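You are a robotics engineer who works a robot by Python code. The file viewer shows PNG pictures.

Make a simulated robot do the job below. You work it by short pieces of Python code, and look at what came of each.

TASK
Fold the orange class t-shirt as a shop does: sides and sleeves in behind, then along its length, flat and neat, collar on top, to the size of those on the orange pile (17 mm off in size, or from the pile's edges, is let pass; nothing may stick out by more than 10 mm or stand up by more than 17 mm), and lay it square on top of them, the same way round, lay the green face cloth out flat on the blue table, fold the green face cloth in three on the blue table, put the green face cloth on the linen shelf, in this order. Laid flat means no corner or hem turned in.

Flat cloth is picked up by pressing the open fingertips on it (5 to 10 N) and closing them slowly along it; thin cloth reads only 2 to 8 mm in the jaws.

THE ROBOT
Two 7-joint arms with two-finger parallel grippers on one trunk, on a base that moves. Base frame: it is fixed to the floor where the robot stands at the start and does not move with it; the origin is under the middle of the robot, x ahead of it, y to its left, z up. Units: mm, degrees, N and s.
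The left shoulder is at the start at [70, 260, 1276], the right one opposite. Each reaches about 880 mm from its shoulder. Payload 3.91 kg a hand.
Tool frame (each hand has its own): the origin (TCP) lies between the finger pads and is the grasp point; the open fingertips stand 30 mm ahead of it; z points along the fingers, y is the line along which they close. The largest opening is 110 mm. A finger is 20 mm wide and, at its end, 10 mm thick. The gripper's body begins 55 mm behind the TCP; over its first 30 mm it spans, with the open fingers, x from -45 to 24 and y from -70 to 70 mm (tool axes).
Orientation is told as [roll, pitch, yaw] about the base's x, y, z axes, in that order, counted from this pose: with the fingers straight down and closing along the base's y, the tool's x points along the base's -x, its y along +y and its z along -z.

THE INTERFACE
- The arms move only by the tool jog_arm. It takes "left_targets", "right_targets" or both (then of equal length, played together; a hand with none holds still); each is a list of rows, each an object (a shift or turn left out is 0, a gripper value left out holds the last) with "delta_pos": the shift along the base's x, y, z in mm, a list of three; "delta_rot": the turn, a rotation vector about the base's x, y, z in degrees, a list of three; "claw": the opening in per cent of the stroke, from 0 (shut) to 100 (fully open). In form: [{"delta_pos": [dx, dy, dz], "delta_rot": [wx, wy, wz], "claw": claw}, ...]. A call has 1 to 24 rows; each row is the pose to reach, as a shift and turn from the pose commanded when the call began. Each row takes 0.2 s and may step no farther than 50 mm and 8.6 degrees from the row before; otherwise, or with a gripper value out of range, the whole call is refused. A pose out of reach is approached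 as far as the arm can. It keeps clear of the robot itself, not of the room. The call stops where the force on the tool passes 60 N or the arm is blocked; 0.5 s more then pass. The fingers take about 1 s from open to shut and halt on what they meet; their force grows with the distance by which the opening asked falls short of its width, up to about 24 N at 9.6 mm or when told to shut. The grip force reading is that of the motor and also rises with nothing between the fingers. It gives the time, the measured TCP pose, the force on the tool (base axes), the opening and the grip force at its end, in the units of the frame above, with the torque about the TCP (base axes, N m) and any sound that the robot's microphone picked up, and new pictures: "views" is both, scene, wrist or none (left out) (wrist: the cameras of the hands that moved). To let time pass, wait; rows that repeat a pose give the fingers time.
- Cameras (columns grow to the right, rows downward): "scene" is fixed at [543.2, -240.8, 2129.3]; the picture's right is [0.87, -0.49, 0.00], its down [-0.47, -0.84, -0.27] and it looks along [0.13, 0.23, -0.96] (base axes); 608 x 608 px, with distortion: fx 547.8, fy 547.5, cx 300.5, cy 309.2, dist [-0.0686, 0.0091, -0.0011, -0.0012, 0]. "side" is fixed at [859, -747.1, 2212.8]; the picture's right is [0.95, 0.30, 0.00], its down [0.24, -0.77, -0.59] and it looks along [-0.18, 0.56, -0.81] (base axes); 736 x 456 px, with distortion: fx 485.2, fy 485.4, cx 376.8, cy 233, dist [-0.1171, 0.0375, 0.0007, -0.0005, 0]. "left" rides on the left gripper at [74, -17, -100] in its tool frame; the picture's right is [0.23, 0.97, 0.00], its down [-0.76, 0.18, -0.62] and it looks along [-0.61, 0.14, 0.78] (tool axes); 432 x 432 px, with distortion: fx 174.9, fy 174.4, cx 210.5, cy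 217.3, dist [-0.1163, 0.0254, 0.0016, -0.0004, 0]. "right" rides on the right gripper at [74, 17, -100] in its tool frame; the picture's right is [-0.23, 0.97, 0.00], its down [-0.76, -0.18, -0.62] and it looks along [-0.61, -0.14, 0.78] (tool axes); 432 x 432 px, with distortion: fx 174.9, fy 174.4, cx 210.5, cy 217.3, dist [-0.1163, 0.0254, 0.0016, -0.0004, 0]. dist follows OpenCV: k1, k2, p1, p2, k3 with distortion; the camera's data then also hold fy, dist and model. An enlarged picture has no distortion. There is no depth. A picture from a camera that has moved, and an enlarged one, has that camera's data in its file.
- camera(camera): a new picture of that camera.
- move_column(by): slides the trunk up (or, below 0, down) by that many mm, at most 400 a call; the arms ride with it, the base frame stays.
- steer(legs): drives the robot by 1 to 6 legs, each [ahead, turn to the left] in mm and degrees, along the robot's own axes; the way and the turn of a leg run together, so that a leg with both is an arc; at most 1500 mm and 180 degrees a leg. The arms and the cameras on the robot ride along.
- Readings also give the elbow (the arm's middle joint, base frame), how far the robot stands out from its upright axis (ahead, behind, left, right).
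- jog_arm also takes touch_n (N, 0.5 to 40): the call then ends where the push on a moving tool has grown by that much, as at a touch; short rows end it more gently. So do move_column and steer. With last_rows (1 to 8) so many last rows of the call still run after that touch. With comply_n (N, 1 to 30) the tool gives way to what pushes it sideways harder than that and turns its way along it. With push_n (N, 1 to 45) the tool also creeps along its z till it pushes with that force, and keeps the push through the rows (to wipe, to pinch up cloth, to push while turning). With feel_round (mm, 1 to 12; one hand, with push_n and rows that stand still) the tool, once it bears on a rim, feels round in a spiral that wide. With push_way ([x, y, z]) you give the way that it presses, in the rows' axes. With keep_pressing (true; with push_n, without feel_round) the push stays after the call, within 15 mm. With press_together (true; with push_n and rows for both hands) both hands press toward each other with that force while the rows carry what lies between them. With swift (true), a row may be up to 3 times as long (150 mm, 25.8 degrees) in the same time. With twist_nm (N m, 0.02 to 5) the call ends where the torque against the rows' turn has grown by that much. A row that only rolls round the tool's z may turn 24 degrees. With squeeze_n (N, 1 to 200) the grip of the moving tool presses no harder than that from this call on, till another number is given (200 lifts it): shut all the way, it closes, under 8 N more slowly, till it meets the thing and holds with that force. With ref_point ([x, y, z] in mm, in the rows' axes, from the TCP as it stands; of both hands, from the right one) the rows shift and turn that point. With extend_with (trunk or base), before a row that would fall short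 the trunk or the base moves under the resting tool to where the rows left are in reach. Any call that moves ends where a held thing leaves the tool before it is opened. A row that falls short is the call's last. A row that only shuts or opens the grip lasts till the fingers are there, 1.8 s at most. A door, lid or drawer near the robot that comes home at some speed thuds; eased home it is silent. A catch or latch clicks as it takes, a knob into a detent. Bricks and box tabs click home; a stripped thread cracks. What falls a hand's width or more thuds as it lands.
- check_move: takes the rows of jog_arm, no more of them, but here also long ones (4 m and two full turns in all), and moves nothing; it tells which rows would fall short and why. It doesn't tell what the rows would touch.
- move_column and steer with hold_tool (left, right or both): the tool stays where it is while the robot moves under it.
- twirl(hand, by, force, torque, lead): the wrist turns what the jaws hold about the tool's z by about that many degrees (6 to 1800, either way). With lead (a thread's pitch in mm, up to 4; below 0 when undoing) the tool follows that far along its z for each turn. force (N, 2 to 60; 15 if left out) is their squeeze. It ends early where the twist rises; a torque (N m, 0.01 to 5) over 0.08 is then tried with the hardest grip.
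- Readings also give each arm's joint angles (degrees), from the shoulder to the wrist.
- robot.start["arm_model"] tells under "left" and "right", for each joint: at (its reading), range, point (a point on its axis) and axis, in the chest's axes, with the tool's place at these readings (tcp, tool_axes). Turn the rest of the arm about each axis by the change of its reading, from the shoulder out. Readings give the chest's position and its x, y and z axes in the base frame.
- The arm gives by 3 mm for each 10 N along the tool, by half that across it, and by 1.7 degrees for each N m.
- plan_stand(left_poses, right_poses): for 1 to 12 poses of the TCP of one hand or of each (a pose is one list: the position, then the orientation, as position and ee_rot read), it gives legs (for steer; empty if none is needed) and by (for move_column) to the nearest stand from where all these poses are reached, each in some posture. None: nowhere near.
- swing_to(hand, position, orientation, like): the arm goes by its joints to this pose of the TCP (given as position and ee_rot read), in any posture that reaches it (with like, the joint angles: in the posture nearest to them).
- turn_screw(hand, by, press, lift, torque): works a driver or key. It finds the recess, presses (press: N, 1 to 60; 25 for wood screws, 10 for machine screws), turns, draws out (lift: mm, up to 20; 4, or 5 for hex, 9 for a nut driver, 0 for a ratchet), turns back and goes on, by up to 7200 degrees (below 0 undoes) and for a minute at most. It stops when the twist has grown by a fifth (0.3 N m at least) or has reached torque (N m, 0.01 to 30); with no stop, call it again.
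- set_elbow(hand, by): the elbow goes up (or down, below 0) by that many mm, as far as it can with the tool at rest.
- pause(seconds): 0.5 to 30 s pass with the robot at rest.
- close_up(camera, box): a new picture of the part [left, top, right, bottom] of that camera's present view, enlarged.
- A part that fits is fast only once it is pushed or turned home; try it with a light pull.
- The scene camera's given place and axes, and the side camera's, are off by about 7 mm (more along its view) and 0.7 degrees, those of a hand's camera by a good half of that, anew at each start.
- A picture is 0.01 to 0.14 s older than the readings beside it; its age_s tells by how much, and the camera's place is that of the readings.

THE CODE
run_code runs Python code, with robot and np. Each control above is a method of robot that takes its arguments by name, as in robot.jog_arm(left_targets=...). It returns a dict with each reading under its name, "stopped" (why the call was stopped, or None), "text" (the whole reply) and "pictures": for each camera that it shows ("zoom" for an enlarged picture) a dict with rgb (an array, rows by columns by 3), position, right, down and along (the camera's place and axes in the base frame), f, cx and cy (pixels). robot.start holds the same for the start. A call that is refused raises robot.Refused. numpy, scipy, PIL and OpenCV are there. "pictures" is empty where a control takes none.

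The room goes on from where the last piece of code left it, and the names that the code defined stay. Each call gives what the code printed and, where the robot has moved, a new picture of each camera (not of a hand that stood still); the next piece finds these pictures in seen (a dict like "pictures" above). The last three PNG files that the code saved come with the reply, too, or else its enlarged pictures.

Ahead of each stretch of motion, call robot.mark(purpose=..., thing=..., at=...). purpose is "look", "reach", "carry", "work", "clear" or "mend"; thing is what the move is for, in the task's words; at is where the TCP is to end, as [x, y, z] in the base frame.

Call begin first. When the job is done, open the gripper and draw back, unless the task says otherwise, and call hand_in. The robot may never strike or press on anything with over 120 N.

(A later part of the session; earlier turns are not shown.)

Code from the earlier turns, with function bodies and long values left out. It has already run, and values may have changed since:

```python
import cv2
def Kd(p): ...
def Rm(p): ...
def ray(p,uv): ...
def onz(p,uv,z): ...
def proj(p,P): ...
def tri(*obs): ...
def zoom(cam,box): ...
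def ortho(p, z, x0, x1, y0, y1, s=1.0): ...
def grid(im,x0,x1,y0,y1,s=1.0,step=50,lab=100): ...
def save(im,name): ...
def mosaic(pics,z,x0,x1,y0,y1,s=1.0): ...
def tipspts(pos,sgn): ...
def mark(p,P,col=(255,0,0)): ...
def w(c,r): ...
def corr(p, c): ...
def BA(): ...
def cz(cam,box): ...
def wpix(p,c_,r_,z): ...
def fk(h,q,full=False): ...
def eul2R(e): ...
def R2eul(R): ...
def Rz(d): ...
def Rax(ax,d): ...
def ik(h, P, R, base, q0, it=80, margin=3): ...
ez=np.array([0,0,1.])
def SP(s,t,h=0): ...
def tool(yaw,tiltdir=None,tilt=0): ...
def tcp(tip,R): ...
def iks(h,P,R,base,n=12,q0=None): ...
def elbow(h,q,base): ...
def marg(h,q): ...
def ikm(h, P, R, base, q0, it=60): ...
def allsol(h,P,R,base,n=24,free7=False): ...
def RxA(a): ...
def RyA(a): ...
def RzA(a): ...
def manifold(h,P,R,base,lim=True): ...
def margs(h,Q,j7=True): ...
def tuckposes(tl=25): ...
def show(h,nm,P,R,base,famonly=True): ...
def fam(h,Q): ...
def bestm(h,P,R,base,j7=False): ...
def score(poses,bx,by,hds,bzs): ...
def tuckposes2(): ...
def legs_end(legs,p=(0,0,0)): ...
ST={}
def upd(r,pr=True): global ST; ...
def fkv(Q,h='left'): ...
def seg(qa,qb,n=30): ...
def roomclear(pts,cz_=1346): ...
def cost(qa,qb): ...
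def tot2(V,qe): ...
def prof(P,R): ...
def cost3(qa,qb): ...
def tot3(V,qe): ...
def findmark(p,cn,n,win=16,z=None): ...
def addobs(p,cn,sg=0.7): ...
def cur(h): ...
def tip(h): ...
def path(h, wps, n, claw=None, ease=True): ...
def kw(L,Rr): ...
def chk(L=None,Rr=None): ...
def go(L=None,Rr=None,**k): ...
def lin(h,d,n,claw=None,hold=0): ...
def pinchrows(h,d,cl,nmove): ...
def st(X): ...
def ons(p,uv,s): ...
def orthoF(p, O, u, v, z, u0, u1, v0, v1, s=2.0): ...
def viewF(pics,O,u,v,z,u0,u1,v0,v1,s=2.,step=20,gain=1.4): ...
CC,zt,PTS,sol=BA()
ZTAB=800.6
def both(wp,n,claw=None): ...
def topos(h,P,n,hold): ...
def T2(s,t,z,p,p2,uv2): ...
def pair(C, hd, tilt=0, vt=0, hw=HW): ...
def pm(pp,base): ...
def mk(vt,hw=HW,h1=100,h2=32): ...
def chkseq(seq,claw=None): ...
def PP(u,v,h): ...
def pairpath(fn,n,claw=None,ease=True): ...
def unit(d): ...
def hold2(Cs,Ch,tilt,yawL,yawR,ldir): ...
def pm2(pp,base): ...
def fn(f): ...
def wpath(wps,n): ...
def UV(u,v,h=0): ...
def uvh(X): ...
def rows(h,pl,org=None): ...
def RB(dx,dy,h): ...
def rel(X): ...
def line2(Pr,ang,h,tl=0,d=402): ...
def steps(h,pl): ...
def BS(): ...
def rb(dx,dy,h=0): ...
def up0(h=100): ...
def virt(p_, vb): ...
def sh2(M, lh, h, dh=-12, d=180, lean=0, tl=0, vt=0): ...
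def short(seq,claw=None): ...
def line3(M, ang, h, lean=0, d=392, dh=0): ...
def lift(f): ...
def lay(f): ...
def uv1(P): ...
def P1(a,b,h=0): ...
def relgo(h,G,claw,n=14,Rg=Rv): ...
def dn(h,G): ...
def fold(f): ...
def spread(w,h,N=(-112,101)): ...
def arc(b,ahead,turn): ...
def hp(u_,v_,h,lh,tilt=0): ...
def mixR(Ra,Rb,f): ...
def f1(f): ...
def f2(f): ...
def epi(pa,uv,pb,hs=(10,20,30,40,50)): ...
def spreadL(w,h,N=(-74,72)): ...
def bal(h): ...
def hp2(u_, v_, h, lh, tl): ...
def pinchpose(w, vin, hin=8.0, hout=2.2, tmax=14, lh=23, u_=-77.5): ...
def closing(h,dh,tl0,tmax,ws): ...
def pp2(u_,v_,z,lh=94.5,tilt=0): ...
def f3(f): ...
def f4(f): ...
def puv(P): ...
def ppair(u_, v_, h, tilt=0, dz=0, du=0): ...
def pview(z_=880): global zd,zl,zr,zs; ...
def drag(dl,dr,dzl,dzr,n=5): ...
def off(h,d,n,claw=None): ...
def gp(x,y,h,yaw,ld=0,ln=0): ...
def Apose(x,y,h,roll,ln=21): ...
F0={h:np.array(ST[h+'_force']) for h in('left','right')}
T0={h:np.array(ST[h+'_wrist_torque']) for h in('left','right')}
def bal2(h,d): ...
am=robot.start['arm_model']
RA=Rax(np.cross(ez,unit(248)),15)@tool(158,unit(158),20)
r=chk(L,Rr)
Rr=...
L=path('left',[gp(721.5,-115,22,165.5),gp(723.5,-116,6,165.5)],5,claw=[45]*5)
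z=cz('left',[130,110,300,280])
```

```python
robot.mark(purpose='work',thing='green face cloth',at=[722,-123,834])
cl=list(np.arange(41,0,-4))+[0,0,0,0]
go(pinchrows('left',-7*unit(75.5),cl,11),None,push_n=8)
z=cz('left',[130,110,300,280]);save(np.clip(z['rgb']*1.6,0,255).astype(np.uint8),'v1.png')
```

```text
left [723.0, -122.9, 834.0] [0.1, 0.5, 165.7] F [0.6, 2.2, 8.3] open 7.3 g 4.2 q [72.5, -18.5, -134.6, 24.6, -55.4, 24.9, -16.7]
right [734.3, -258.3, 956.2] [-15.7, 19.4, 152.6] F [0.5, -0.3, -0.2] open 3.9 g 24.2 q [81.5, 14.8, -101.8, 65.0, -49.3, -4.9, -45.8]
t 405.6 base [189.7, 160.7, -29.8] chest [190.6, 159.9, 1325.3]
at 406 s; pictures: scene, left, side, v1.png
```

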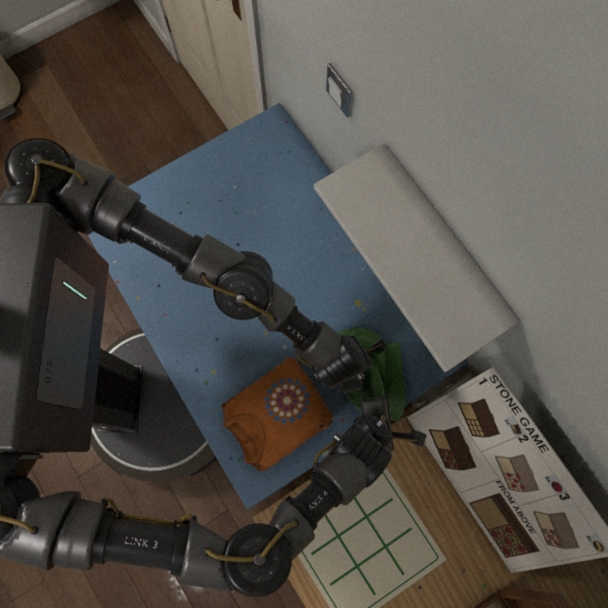

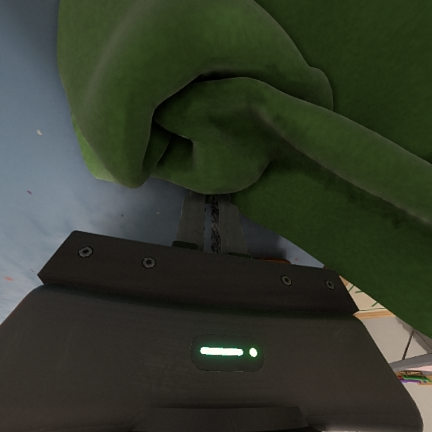

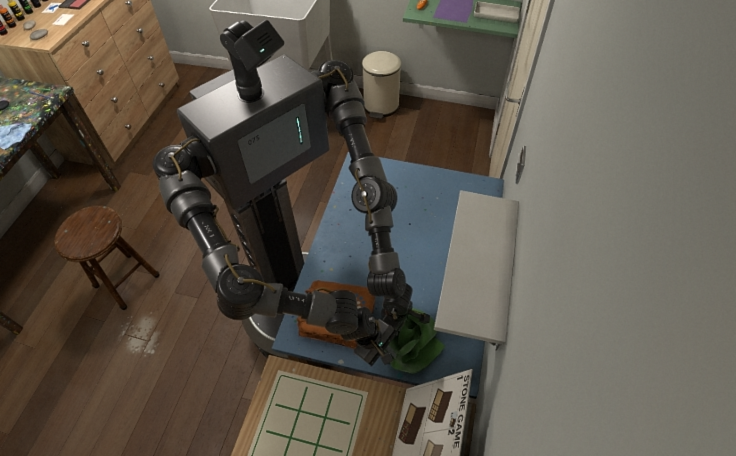

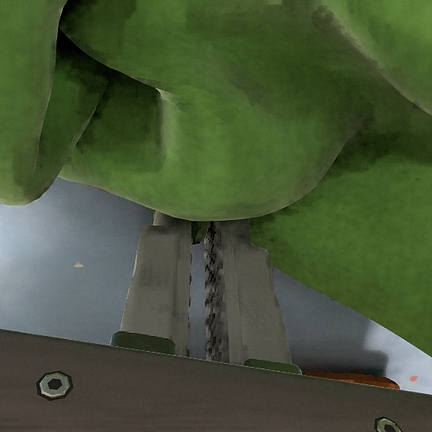

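```python
L=path('left',[gp(714,-119,25,166),gp(703,-84,120,170),gp(708,-72,250,175),gp(730,-69,335,175)],22,claw=[0]*22)
# right hand waits for the left one, then rises with it
Rr=[]
P0_,R0r=cur('right');tR0=tip('right')
Rend=tool(132,unit(205),20)
for (P,R,c) in L:
    tl=P+30*R[:,2];h=tl[2]-ZTAB
    s=np.clip((h-100)/235,0,1)
    R_=mixR(R0r,Rend,s)
    t_=np.array([tR0[0]+(722-tR0[0])*min(1,s*1.5),tR0[1]+2*s,ZTAB+128+(325-128)*s])
    Rr.append((tcp(t_,R_),R_,0))
print([round(float(np.linalg.norm((a[0]+30*a[1][:,2])-(b[0]+30*b[1][:,2])))) for a,b in zip(L,Rr)])
print(steps('left',L),steps('right',Rr))
L=[(cur('left')[0],cur('left')[1],0)]*2+L;Rr=[(P0_,R0r,0)]*2+Rr
r=chk(L,Rr)
```

```text
[180, 175, 170, 169, 169, 171, 174, 177, 179, 180, 181, 181, 182, 182, 183, 183, 183, 184, 184, 184, 185, 185]
(np.float64(17.3), np.float64(0.7)) (np.float64(14.5), np.float64(1.8))
every row is in reach
at 406 s; pictures: scene, side
```

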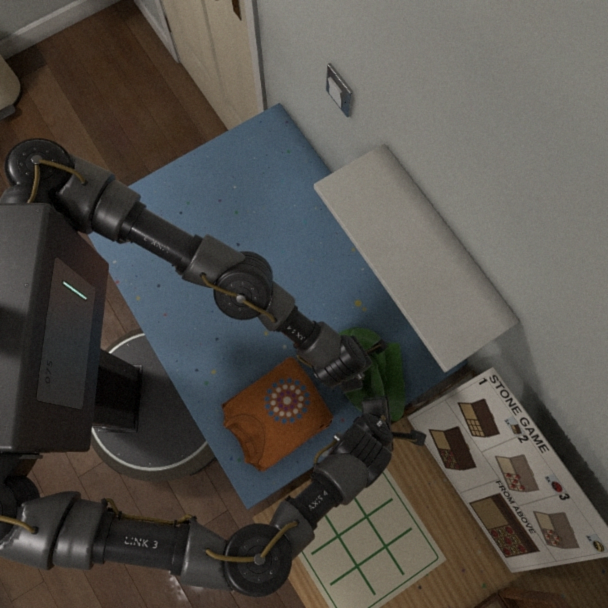

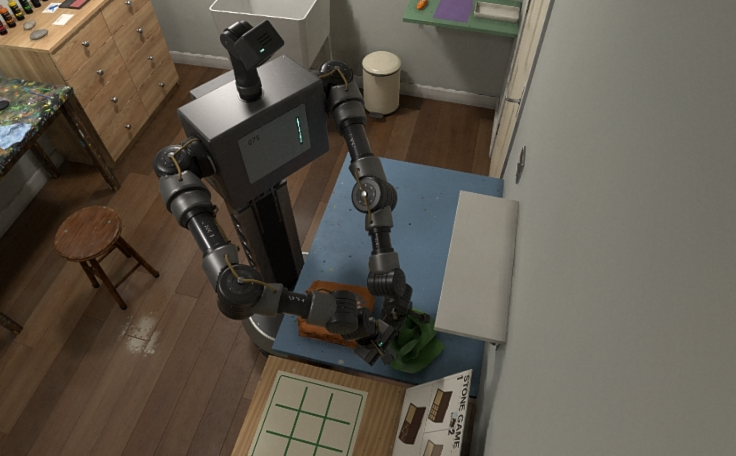

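```python
robot.mark(purpose='carry',thing='green face cloth',at=[730,-69,1165])
go(L,Rr)
ps=cz('side',[340,230,480,380]);save(np.clip(ps['rgb']*1.8,0,255).astype(np.uint8),'v2.png')
pz=cz('scene',[300,300,450,450]);save(np.clip(pz['rgb']*1.8,0,255).astype(np.uint8),'v1.png')
```

```text
left [729.8, -69.1, 1163.5] [0.4, -0.2, 174.9] F [0.1, -0.2, -0.1] open 4.2 g 24.4 q [115.3, 2.9, -117.5, 77.8, -69.3, 30.3, 9.0]
right [713.1, -258.3, 1152.8] [-19.0, 5.7, 131.3] F [0.2, -0.7, 0.0] open 3.9 g 24.1 q [102.0, 16.5, -97.8, 71.5, -69.3, 11.8, -13.6]
t 411.0 base [189.7, 160.7, -29.8] chest [191.4, 159.1, 1325.1]
at 411 s; pictures: scene, right, left, side, v2.png, v1.png
```

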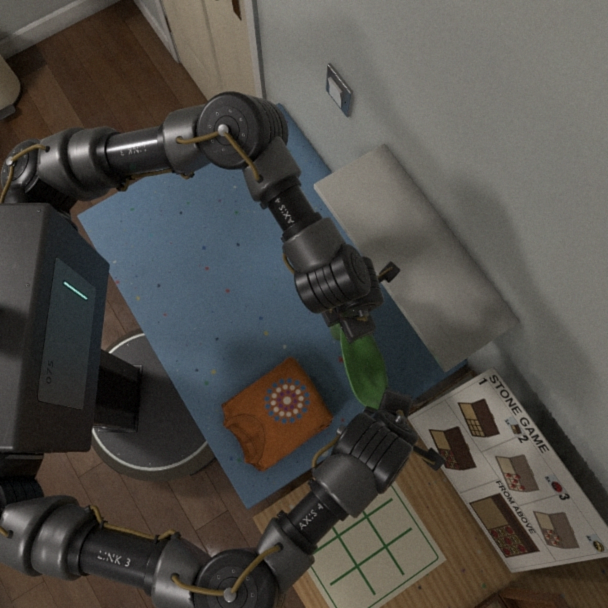

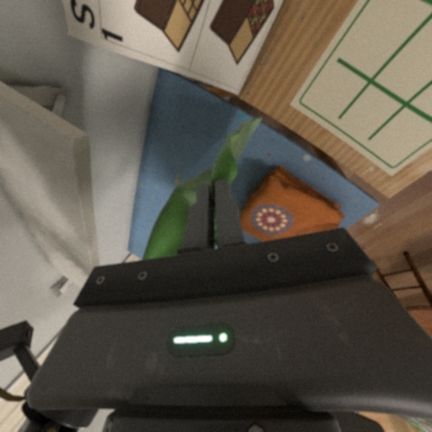

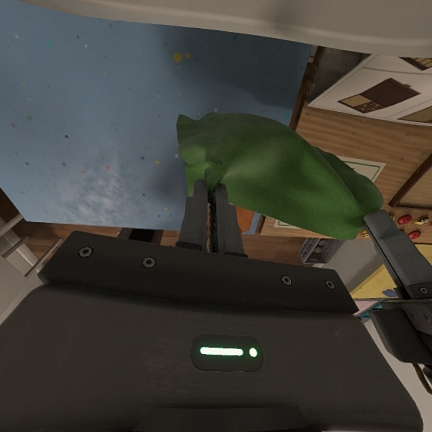

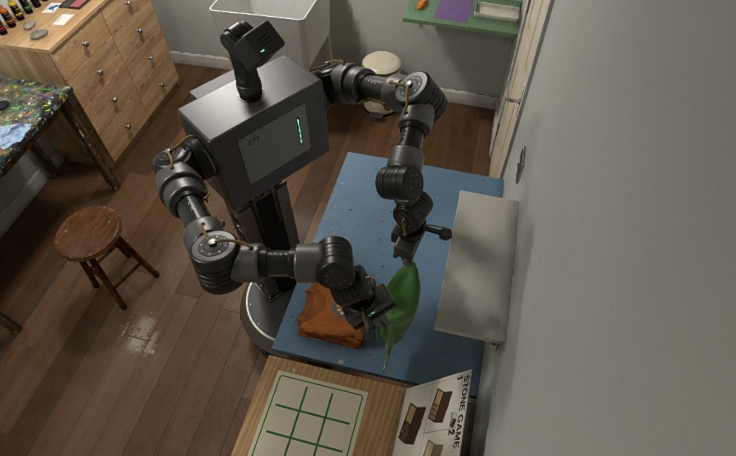

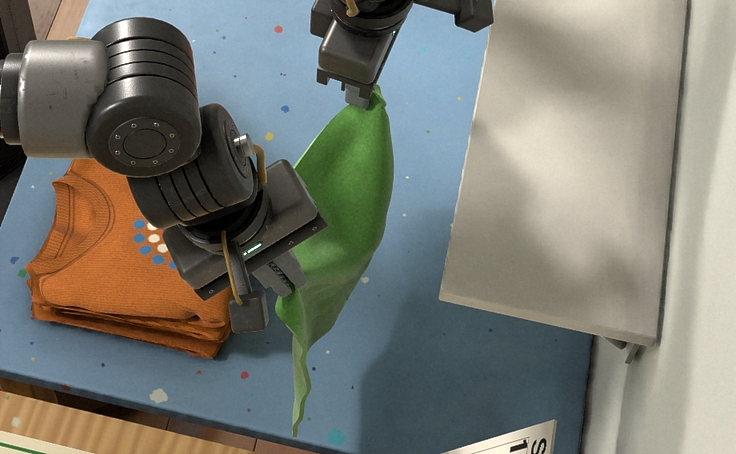

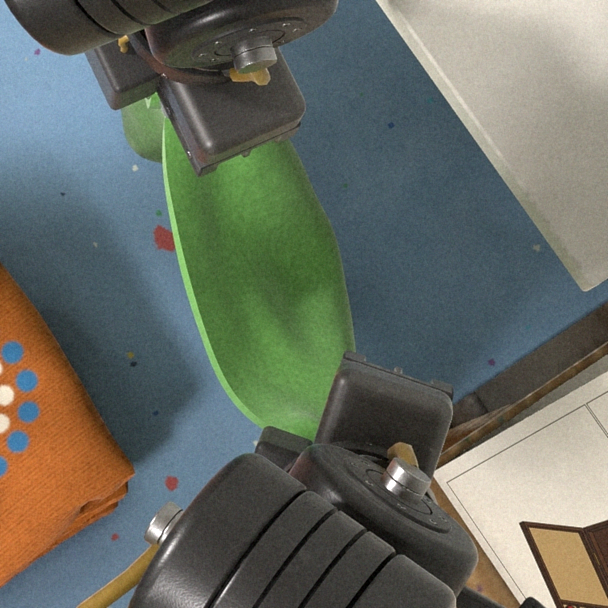

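```python
zl=cz('left',[160,70,400,310]);zr=cz('right',[130,95,290,255])
save(np.clip(cv2.resize(zl['rgb'],None,fx=2,fy=2)*1.8,0,255).astype(np.uint8),'v1.png')
save(np.clip(cv2.resize(zr['rgb'],None,fx=2,fy=2)*1.8,0,255).astype(np.uint8),'v2.png')
prr=corr(robot.camera(camera='right')['pictures']['right'],CC['right'])
print(tri((ps,(296,437)),(prr,(262,118))))
print(tip('left'),tip('right'))
```

```text
(array([ 736.2, -275.3,  819.8]), [5.0, 5.0])
[ 729.7  -69.3 1133.5] [ 722.3 -254.  1124.6]
at 414 s; pictures: v1.png, v2.png
```

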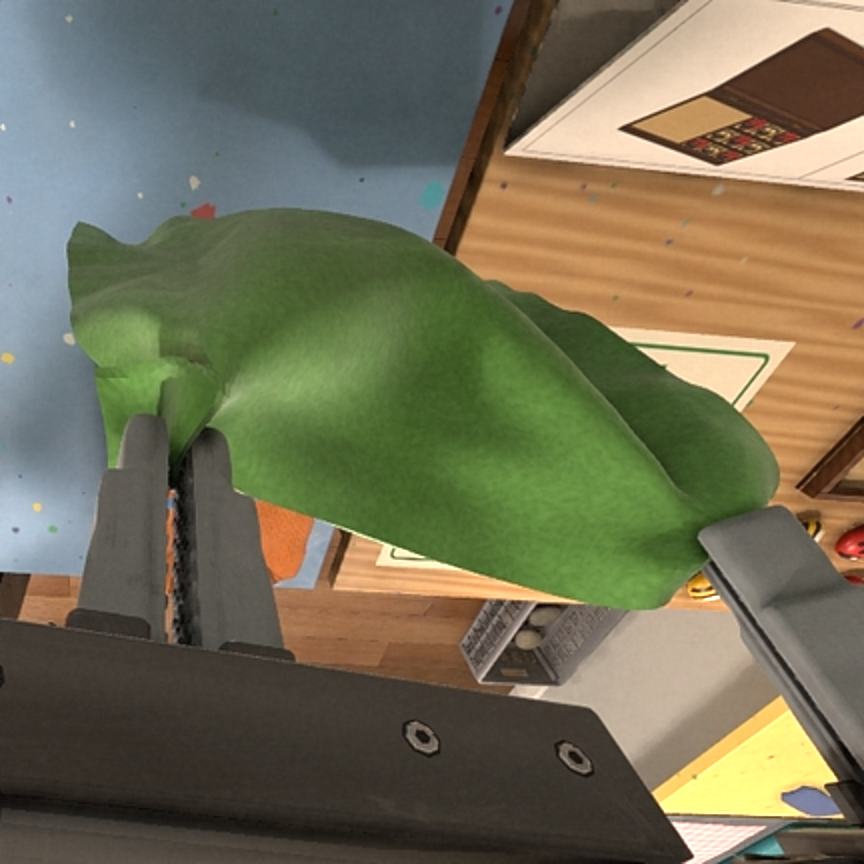

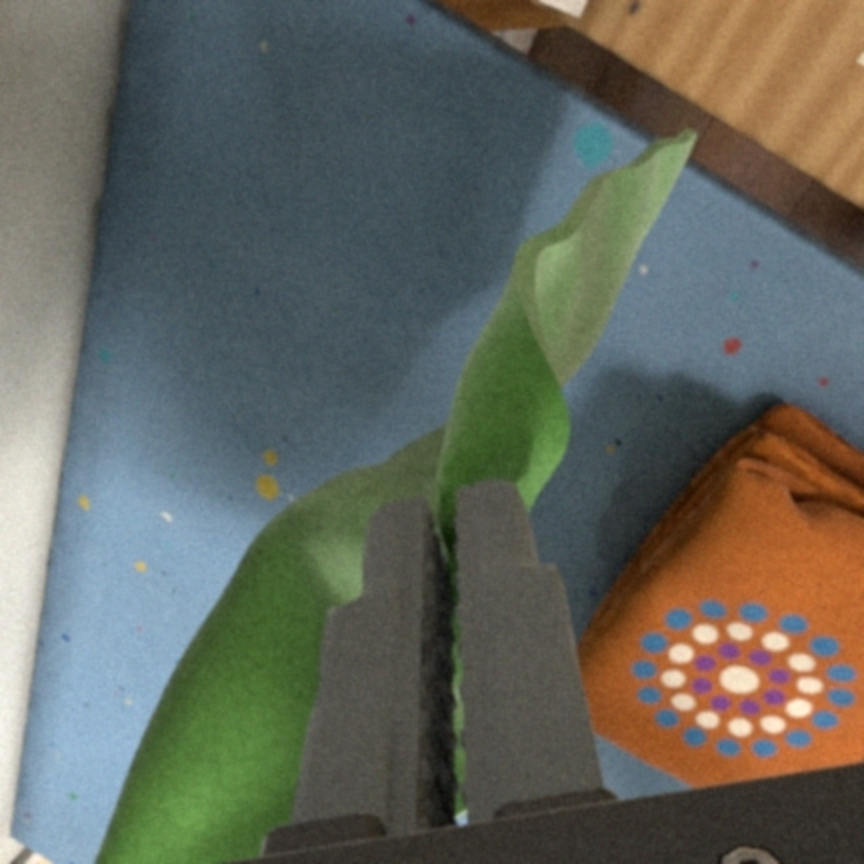

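```python
robot.mark(purpose='carry',thing='green face cloth',at=[672,292,1164])
upd(robot.steer(legs=[[-100,33.4]]))
print(tip('left'),tip('right'))
ps=cz('side',[320,160,480,330]);save(np.clip(ps['rgb']*1.8,0,255).astype(np.uint8),'v2.png')
pz=cz('scene',[210,150,390,330]);save(np.clip(pz['rgb']*1.8,0,255).astype(np.uint8),'v1.png')
```

```text
left [668.6, 291.0, 1162.9] [0.4, -0.3, -151.4] F [0.0, 0.3, 0.1] open 3.9 g 23.8 q [115.2, 3.0, -117.4, 78.0, -69.3, 30.1, 9.2]
right [760.6, 125.1, 1153.1] [-19.0, 5.7, 164.8] F [0.2, 0.0, 0.3] open 3.6 g 24.1 q [101.9, 16.5, -97.7, 71.3, -69.4, 11.8, -13.5]
t 416.3 base [94.1, 180.8, 3.8] chest [94.7, 182.8, 1325.1]
[ 668.6  290.7 1132.9] [ 765.9  133.8 1124.9]
at 417 s; pictures: scene, right, left, side, v2.png, v1.png
```

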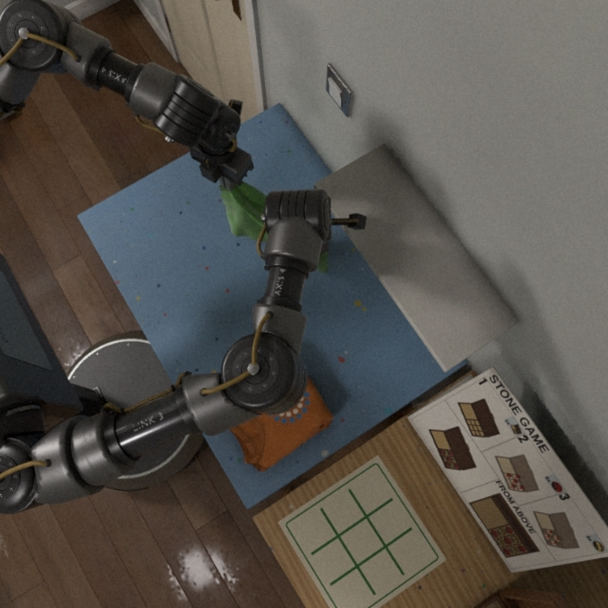

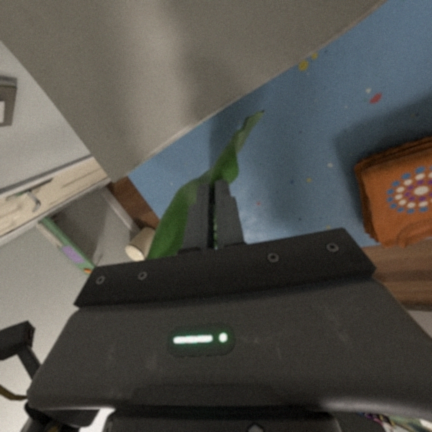

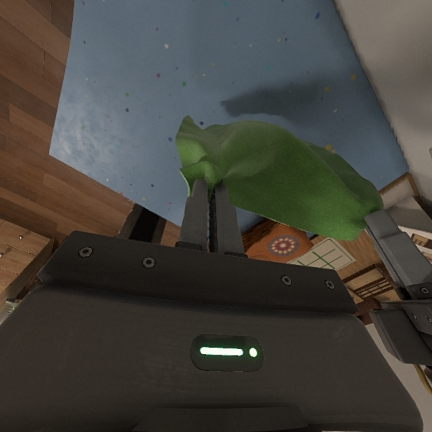

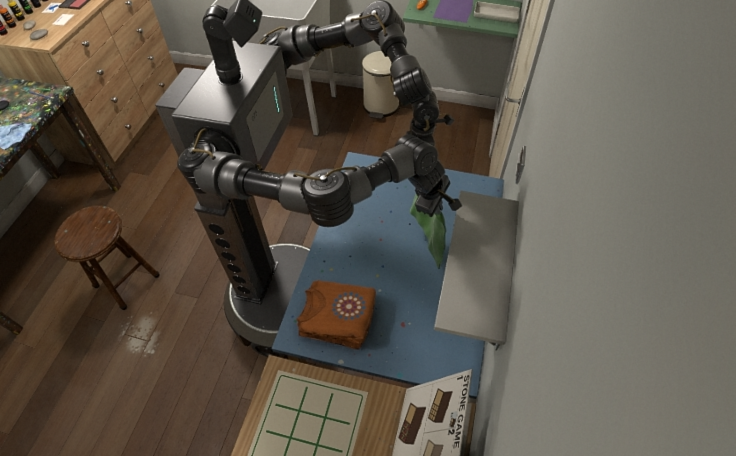

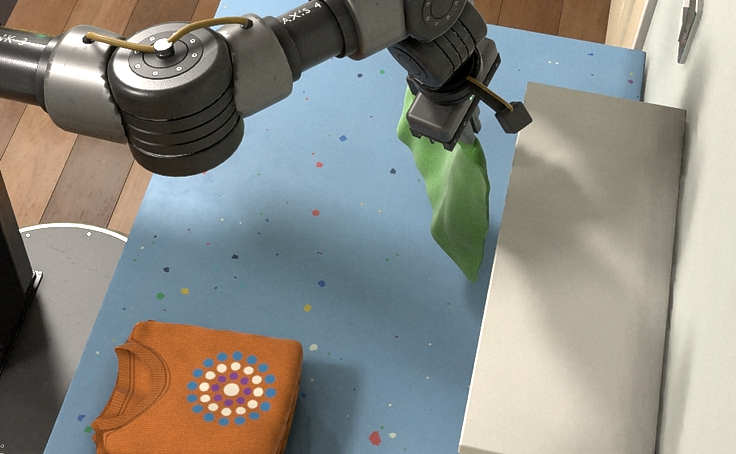

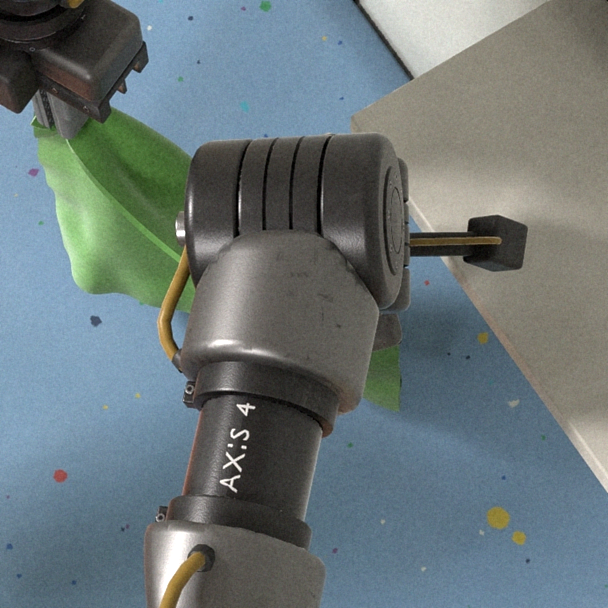

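```python
robot.mark(purpose='carry',thing='green face cloth',at=[738,312,1163])
L=path('left',[gp(741,311,333,184,184,8)],8,claw=[0]*8)
Rr=path('right',[gp(755,104,330,139,215,20)],8,claw=[0]*8)
print(steps('left',L),steps('right',Rr),[round(float(np.linalg.norm((a[0]+30*a[1][:,2])-(b[0]+30*b[1][:,2])))) for a,b in zip(L,Rr)])
r=chk(L,Rr)
if 'every row' in r['text']:
    go(L,Rr)
    print(tip('left'),tip('right'))
    zl=cz('left',[160,70,400,310])
    save(np.clip(cv2.resize(zl['rgb'],None,fx=2,fy=2)*1.8,0,255).astype(np.uint8),'v3.png')
    ps=cz('side',[320,140,500,310]);save(np.clip(ps['rgb']*1.8,0,255).astype(np.uint8),'v2.png')
    pz=cz('scene',[210,130,390,310]);save(np.clip(pz['rgb']*1.8,0,255).astype(np.uint8),'v1.png')
```

```text
(np.float64(11.1), np.float64(4.0)) (np.float64(4.8), np.float64(4.2)) [185, 186, 187, 190, 195, 200, 205, 207]
every row is in reach
left [737.4, 309.4, 1162.8] [0.0, 7.9, -175.9] F [-0.1, 0.1, 0.2] open 4.2 g 23.6 q [115.7, -0.5, -127.4, 67.4, -61.0, 30.3, -19.9]
right [747.2, 96.9, 1158.2] [-19.3, 4.9, 138.3] F [0.5, 0.3, 0.0] open 3.9 g 24.5 q [104.7, 20.3, -99.9, 83.3, -70.0, 3.3, 19.6]
t 418.9 base [94.1, 180.8, 3.8] chest [95.5, 181.5, 1325.8]
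[ 741.5  309.7 1133.1] [ 755.6  102.7 1130. ]
at 420 s; pictures: scene, right, left, side, v3.png, v2.png, v1.png
```

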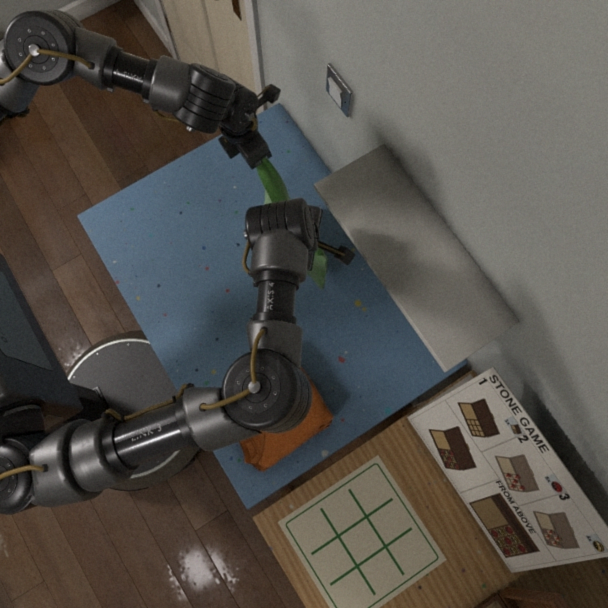

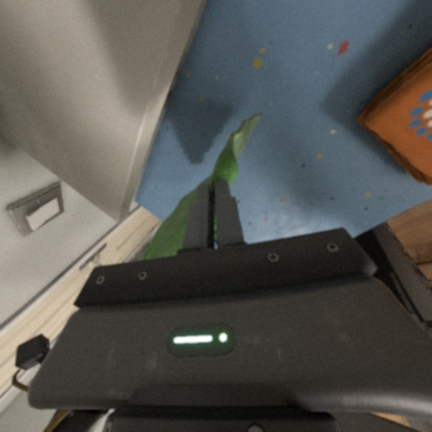

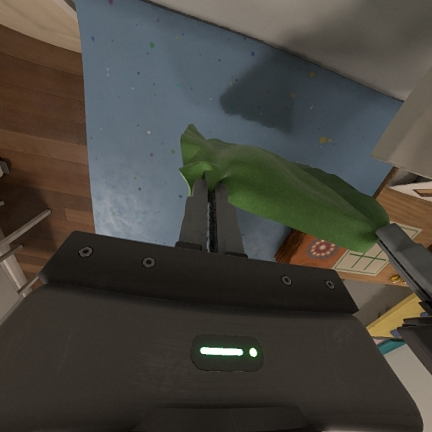

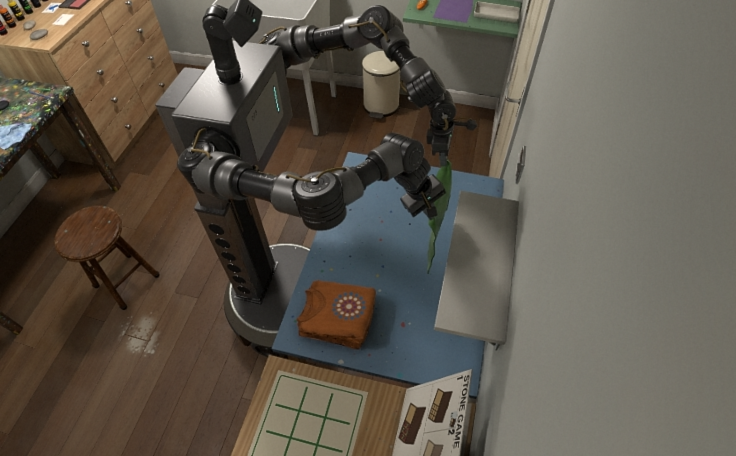

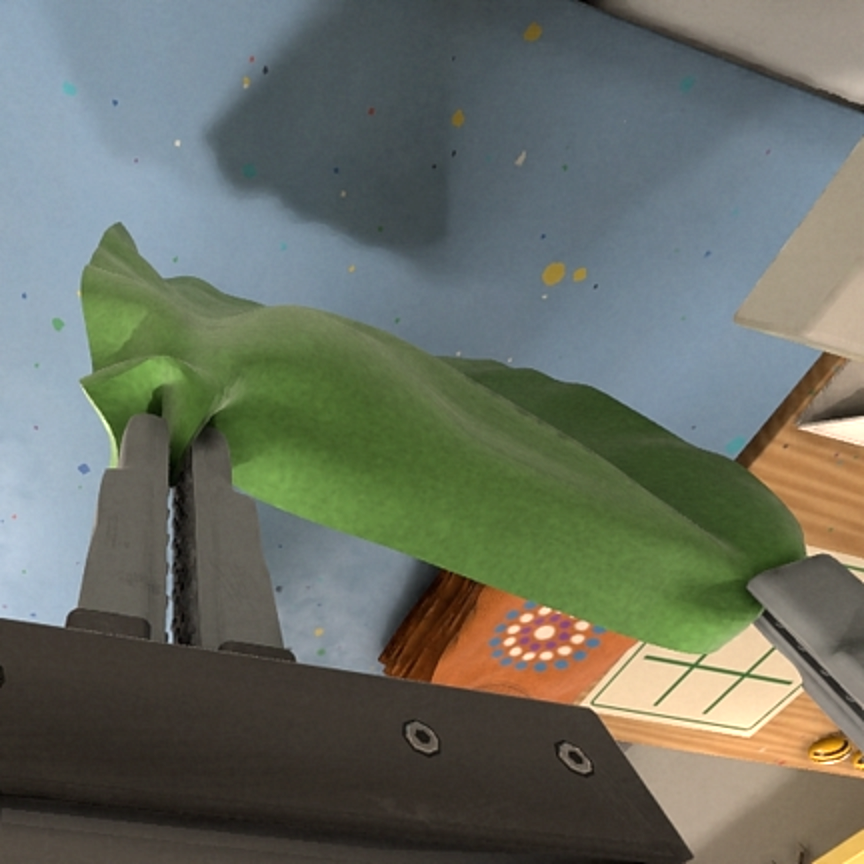

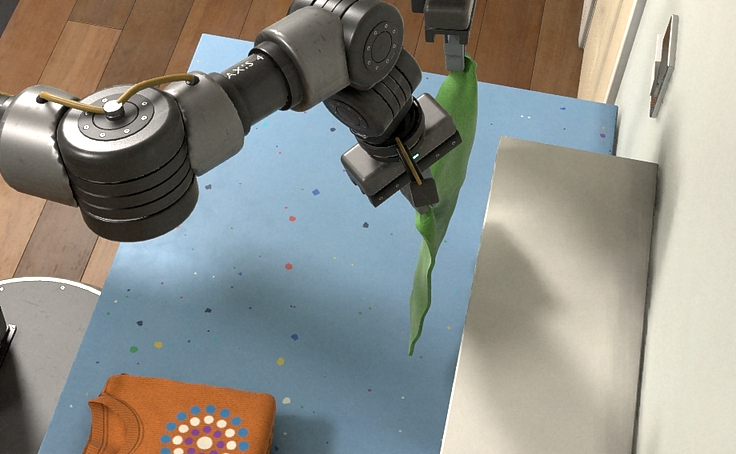

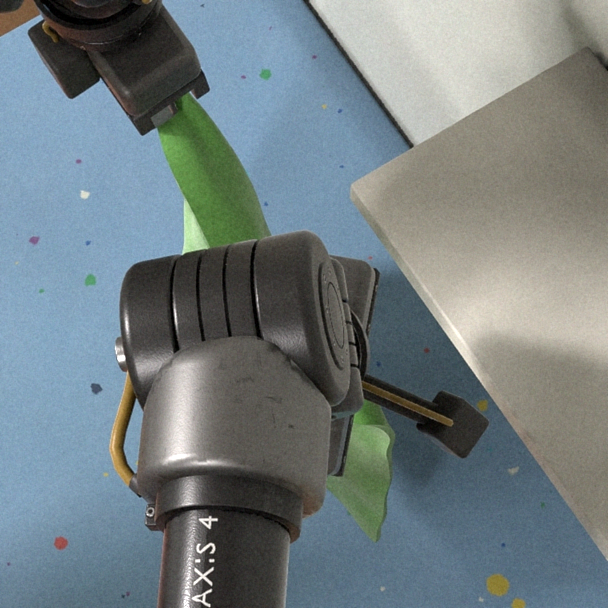

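```python
prr=corr(robot.camera(camera='right')['pictures']['right'],CC['right'])
print(tri((ps,(411,355)),(pz,(379,541)),(prr,(260,115))),tri((ps,(411,355)),(pz,(379,541))))
for z in (810,830,850): print(z,onz(zl,(120/2,223/2),z))
```

```text
(array([772.7,  71.3, 873.4]), [1.3, 4.8, 4.5]) (array([772.2,  63.8, 885.6]), [0.2, 0.2])
810 [778.2 350.5 810. ]
830 [778.9 349.5 830. ]
850 [779.7 348.6 850. ]
at 422 s; pictures: none, as the robot has not moved
```

```python
robot.mark(purpose='carry',thing='green face cloth',at=[413,305,838])
L=path('left',[gp(716,311,286,184,184,10),gp(640,311,200,184,184,12),gp(540,309,100,184,184,10),gp(470,307,36,184,184,4),gp(413,305,8,184)],24,claw=[0]*24)
Rr=path('right',[gp(744,102,268,139,215,20),gp(682,102,182,139,215,18),gp(588,101,90,139,215,12),gp(519,99,33,139,215,5),gp(462,97,8,139)],24,claw=[0]*24)
print(steps('left',L),steps('right',Rr),[round(float(np.linalg.norm((a[0]+30*a[1][:,2])-(b[0]+30*b[1][:,2])))) for a,b in zip(L,Rr)])
print([ (b[0]+b[1]@np.array([74,17,-100])).round().tolist() for b in Rr[:10]])
r=chk(L,Rr)
if 'every row' in r['text']:
    go(L,Rr)
    print(tip('left'),tip('right'))
    ps=cz('side',[290,160,470,300]);save(np.clip(ps['rgb']*1.5,0,255).astype(np.uint8),'v2.png')
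    pz=cz('scene',[110,140,340,370]);save(np.clip(pz['rgb']*1.5,0,255).astype(np.uint8),'v1.png')
```

```text
(np.float64(21.0), np.float64(1.3)) (np.float64(20.6), np.float64(1.6)) [208, 209, 211, 212, 213, 214, 214, 214, 214, 215, 215, 215, 214, 214, 214, 214, 214, 214, 214, 214, 214, 214, 214, 214]
[[763.0, 16.0, 1245.0], [761.0, 16.0, 1228.0], [757.0, 15.0, 1209.0], [752.0, 15.0, 1190.0], [745.0, 15.0, 1173.0], [735.0, 16.0, 1157.0], [723.0, 16.0, 1141.0], [710.0, 17.0, 1126.0], [697.0, 17.0, 1111.0], [685.0, 18.0, 1096.0]]
every row is in reach
left [412.6, 304.9, 839.4] [0.1, 0.2, -175.9] F [1.0, -0.5, 2.0] open 4.2 g 24.2 q [76.8, 6.3, -127.5, 113.9, -58.2, -27.3, 14.4]
right [461.7, 97.3, 839.4] [-0.3, -0.3, 138.9] F [1.1, 0.5, 1.8] open 3.6 g 24.0 q [71.5, 13.5, -115.5, 108.5, -66.3, -26.3, 48.4]
t 426.8 base [94.1, 180.8, 3.8] chest [95.1, 181.9, 1326.0]
[412.7 304.9 809.4] [461.7  97.5 809.4]
at 427 s; pictures: scene, right, left, side, v2.png, v1.png
```

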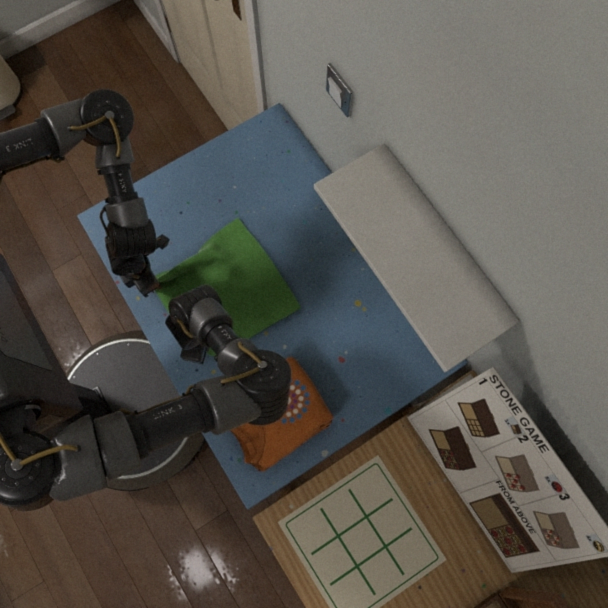

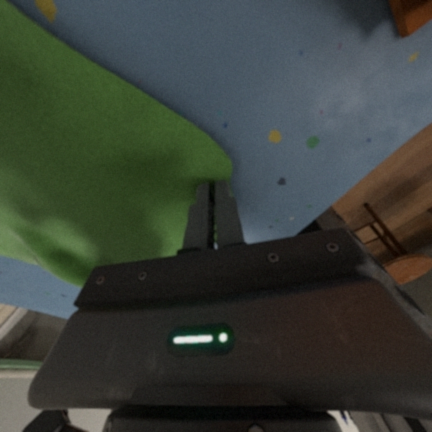

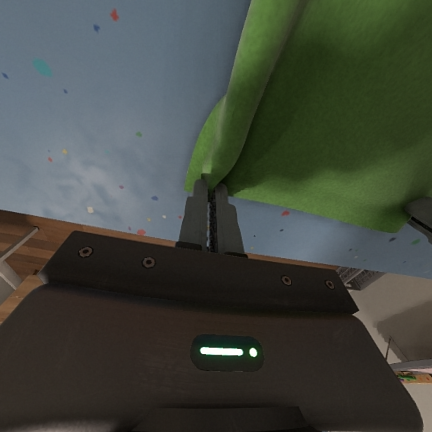

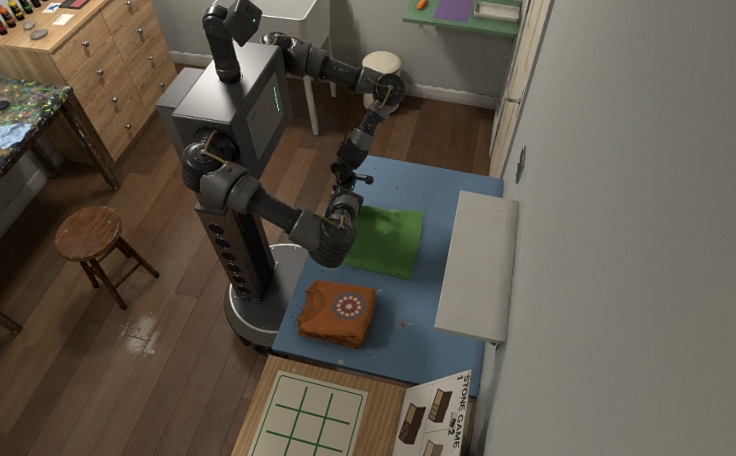

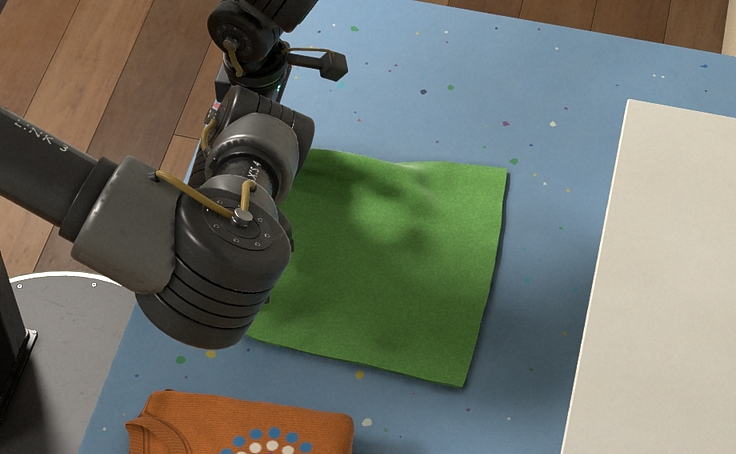

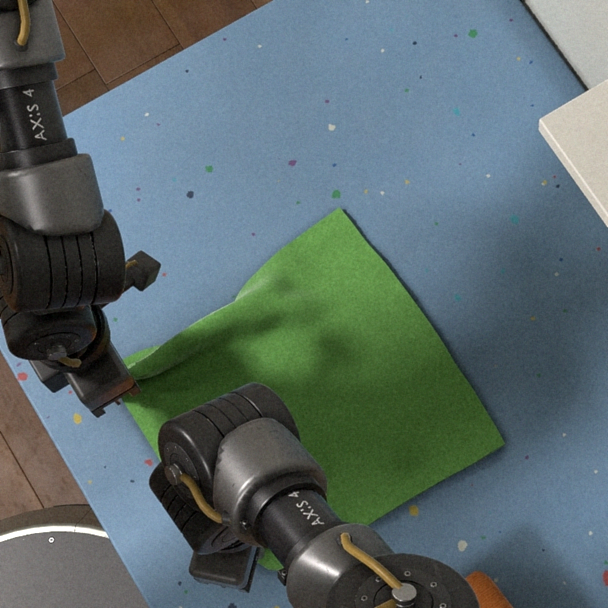

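```python
pll=corr(robot.camera(camera='left')['pictures']['left'],CC['left']);prr=corr(robot.camera(camera='right')['pictures']['right'],CC['right'])
O0=np.zeros(3)
save(viewF([pz],O0,unit(0),unit(-90),ZTAB+3,360,760,-400,-10,s=2.2,step=20,gain=1.6),'v1.png')
zl=cz('left',[140,70,300,230]);zr=cz('right',[140,110,290,260])
a_=np.clip(cv2.resize(zl['rgb'],None,fx=1.5,fy=1.5)*2.,0,255).astype(np.uint8);b_=np.clip(cv2.resize(zr['rgb'],None,fx=1.5,fy=1.5)*2.4,0,255).astype(np.uint8)
save(np.hstack([a_,b_]),'v2.png')
a_=viewF([pll],O0,unit(0),unit(-90),ZTAB+3,360,560,-380,-30,s=2.5,step=20,gain=2.)
b_=viewF([prr],O0,unit(0),unit(-90),ZTAB+3,380,560,-380,-30,s=2.5,step=20,gain=2.)
save(np.vstack([a_,b_]),'v3.png')
```

```text
at 428 s; pictures: v1.png, v2.png, v3.png
```

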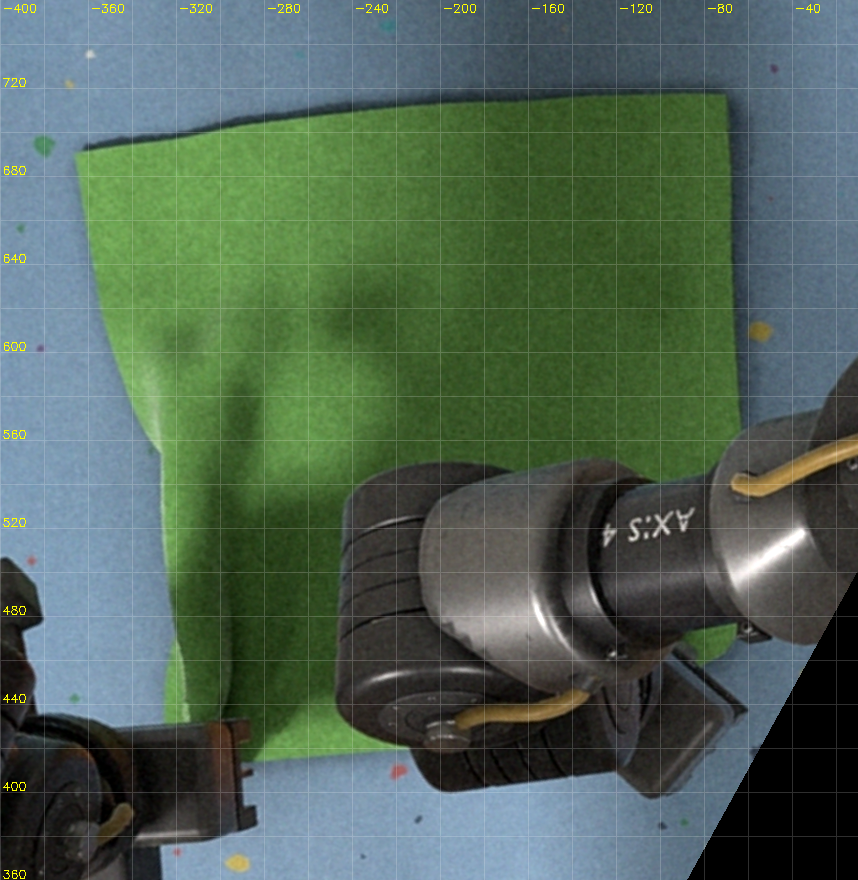

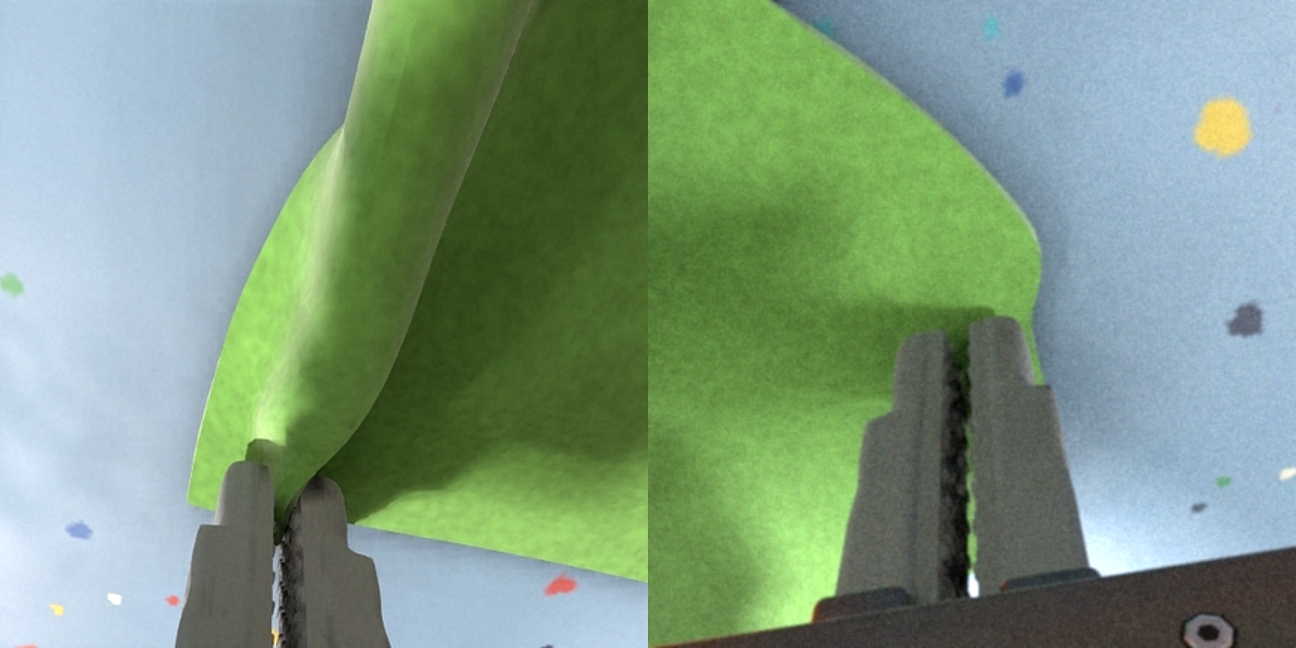

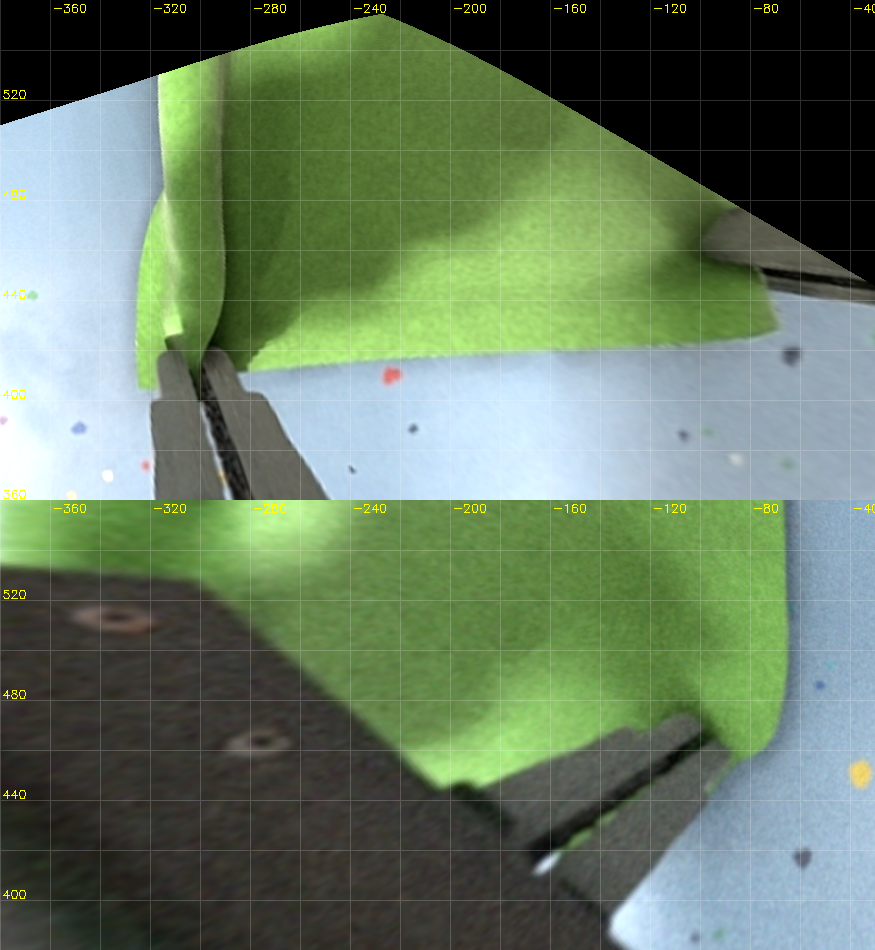

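```python
robot.mark(purpose='work',thing='green face cloth',at=[411,328,834])
n=8
clL=[0,0]+list(np.linspace(10,46,n));clR=[0,0]+list(np.linspace(8,32,n))
PL,RL=cur('left');PR,RR_=cur('right')
L=[(PL+unit(93.8)*max(0,(c*1.1-5)/2)*(c>0),RL,c) for c in clL]
Rr=[(PR+unit(229)*max(0,(c*1.1-5)/2)*(c>0),RR_,c) for c in clR]
go(L,Rr,push_n=4)
print(tip('left'),tip('right'))
pll=corr(robot.camera(camera='left')['pictures']['left'],CC['left']);prr=corr(robot.camera(camera='right')['pictures']['right'],CC['right'])
pz=cz('scene',[110,140,340,370])
save(viewF([pz],O0,unit(0),unit(-90),ZTAB+3,360,760,-400,-10,s=2.2,step=20,gain=1.6),'v1.png')
a_=viewF([pll],O0,unit(0),unit(-90),ZTAB+3,360,560,-380,-30,s=2.5,step=20,gain=2.)
b_=viewF([prr],O0,unit(0),unit(-90),ZTAB+3,380,560,-380,-30,s=2.5,step=20,gain=2.)
save(np.vstack([a_,b_]),'v3.png')
```

```text
left [411.3, 328.3, 834.7] [0.2, 0.1, -175.9] F [0.4, -1.6, 2.1] open 50.4 g 0.2 q [76.5, 10.1, -128.5, 115.1, -56.7, -28.8, 11.2]
right [452.1, 86.6, 834.5] [-0.5, -0.3, 138.9] F [1.5, 1.5, 3.6] open 35.3 g 0.0 q [70.6, 14.9, -116.2, 110.3, -65.8, -28.3, 48.5]
t 430.9 base [94.1, 180.8, 3.8] chest [95.0, 182.0, 1325.9]
[411.4 328.2 804.7] [452.2  86.9 804.5]
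at 431 s; pictures: scene, right, left, side, v1.png, v3.png
```

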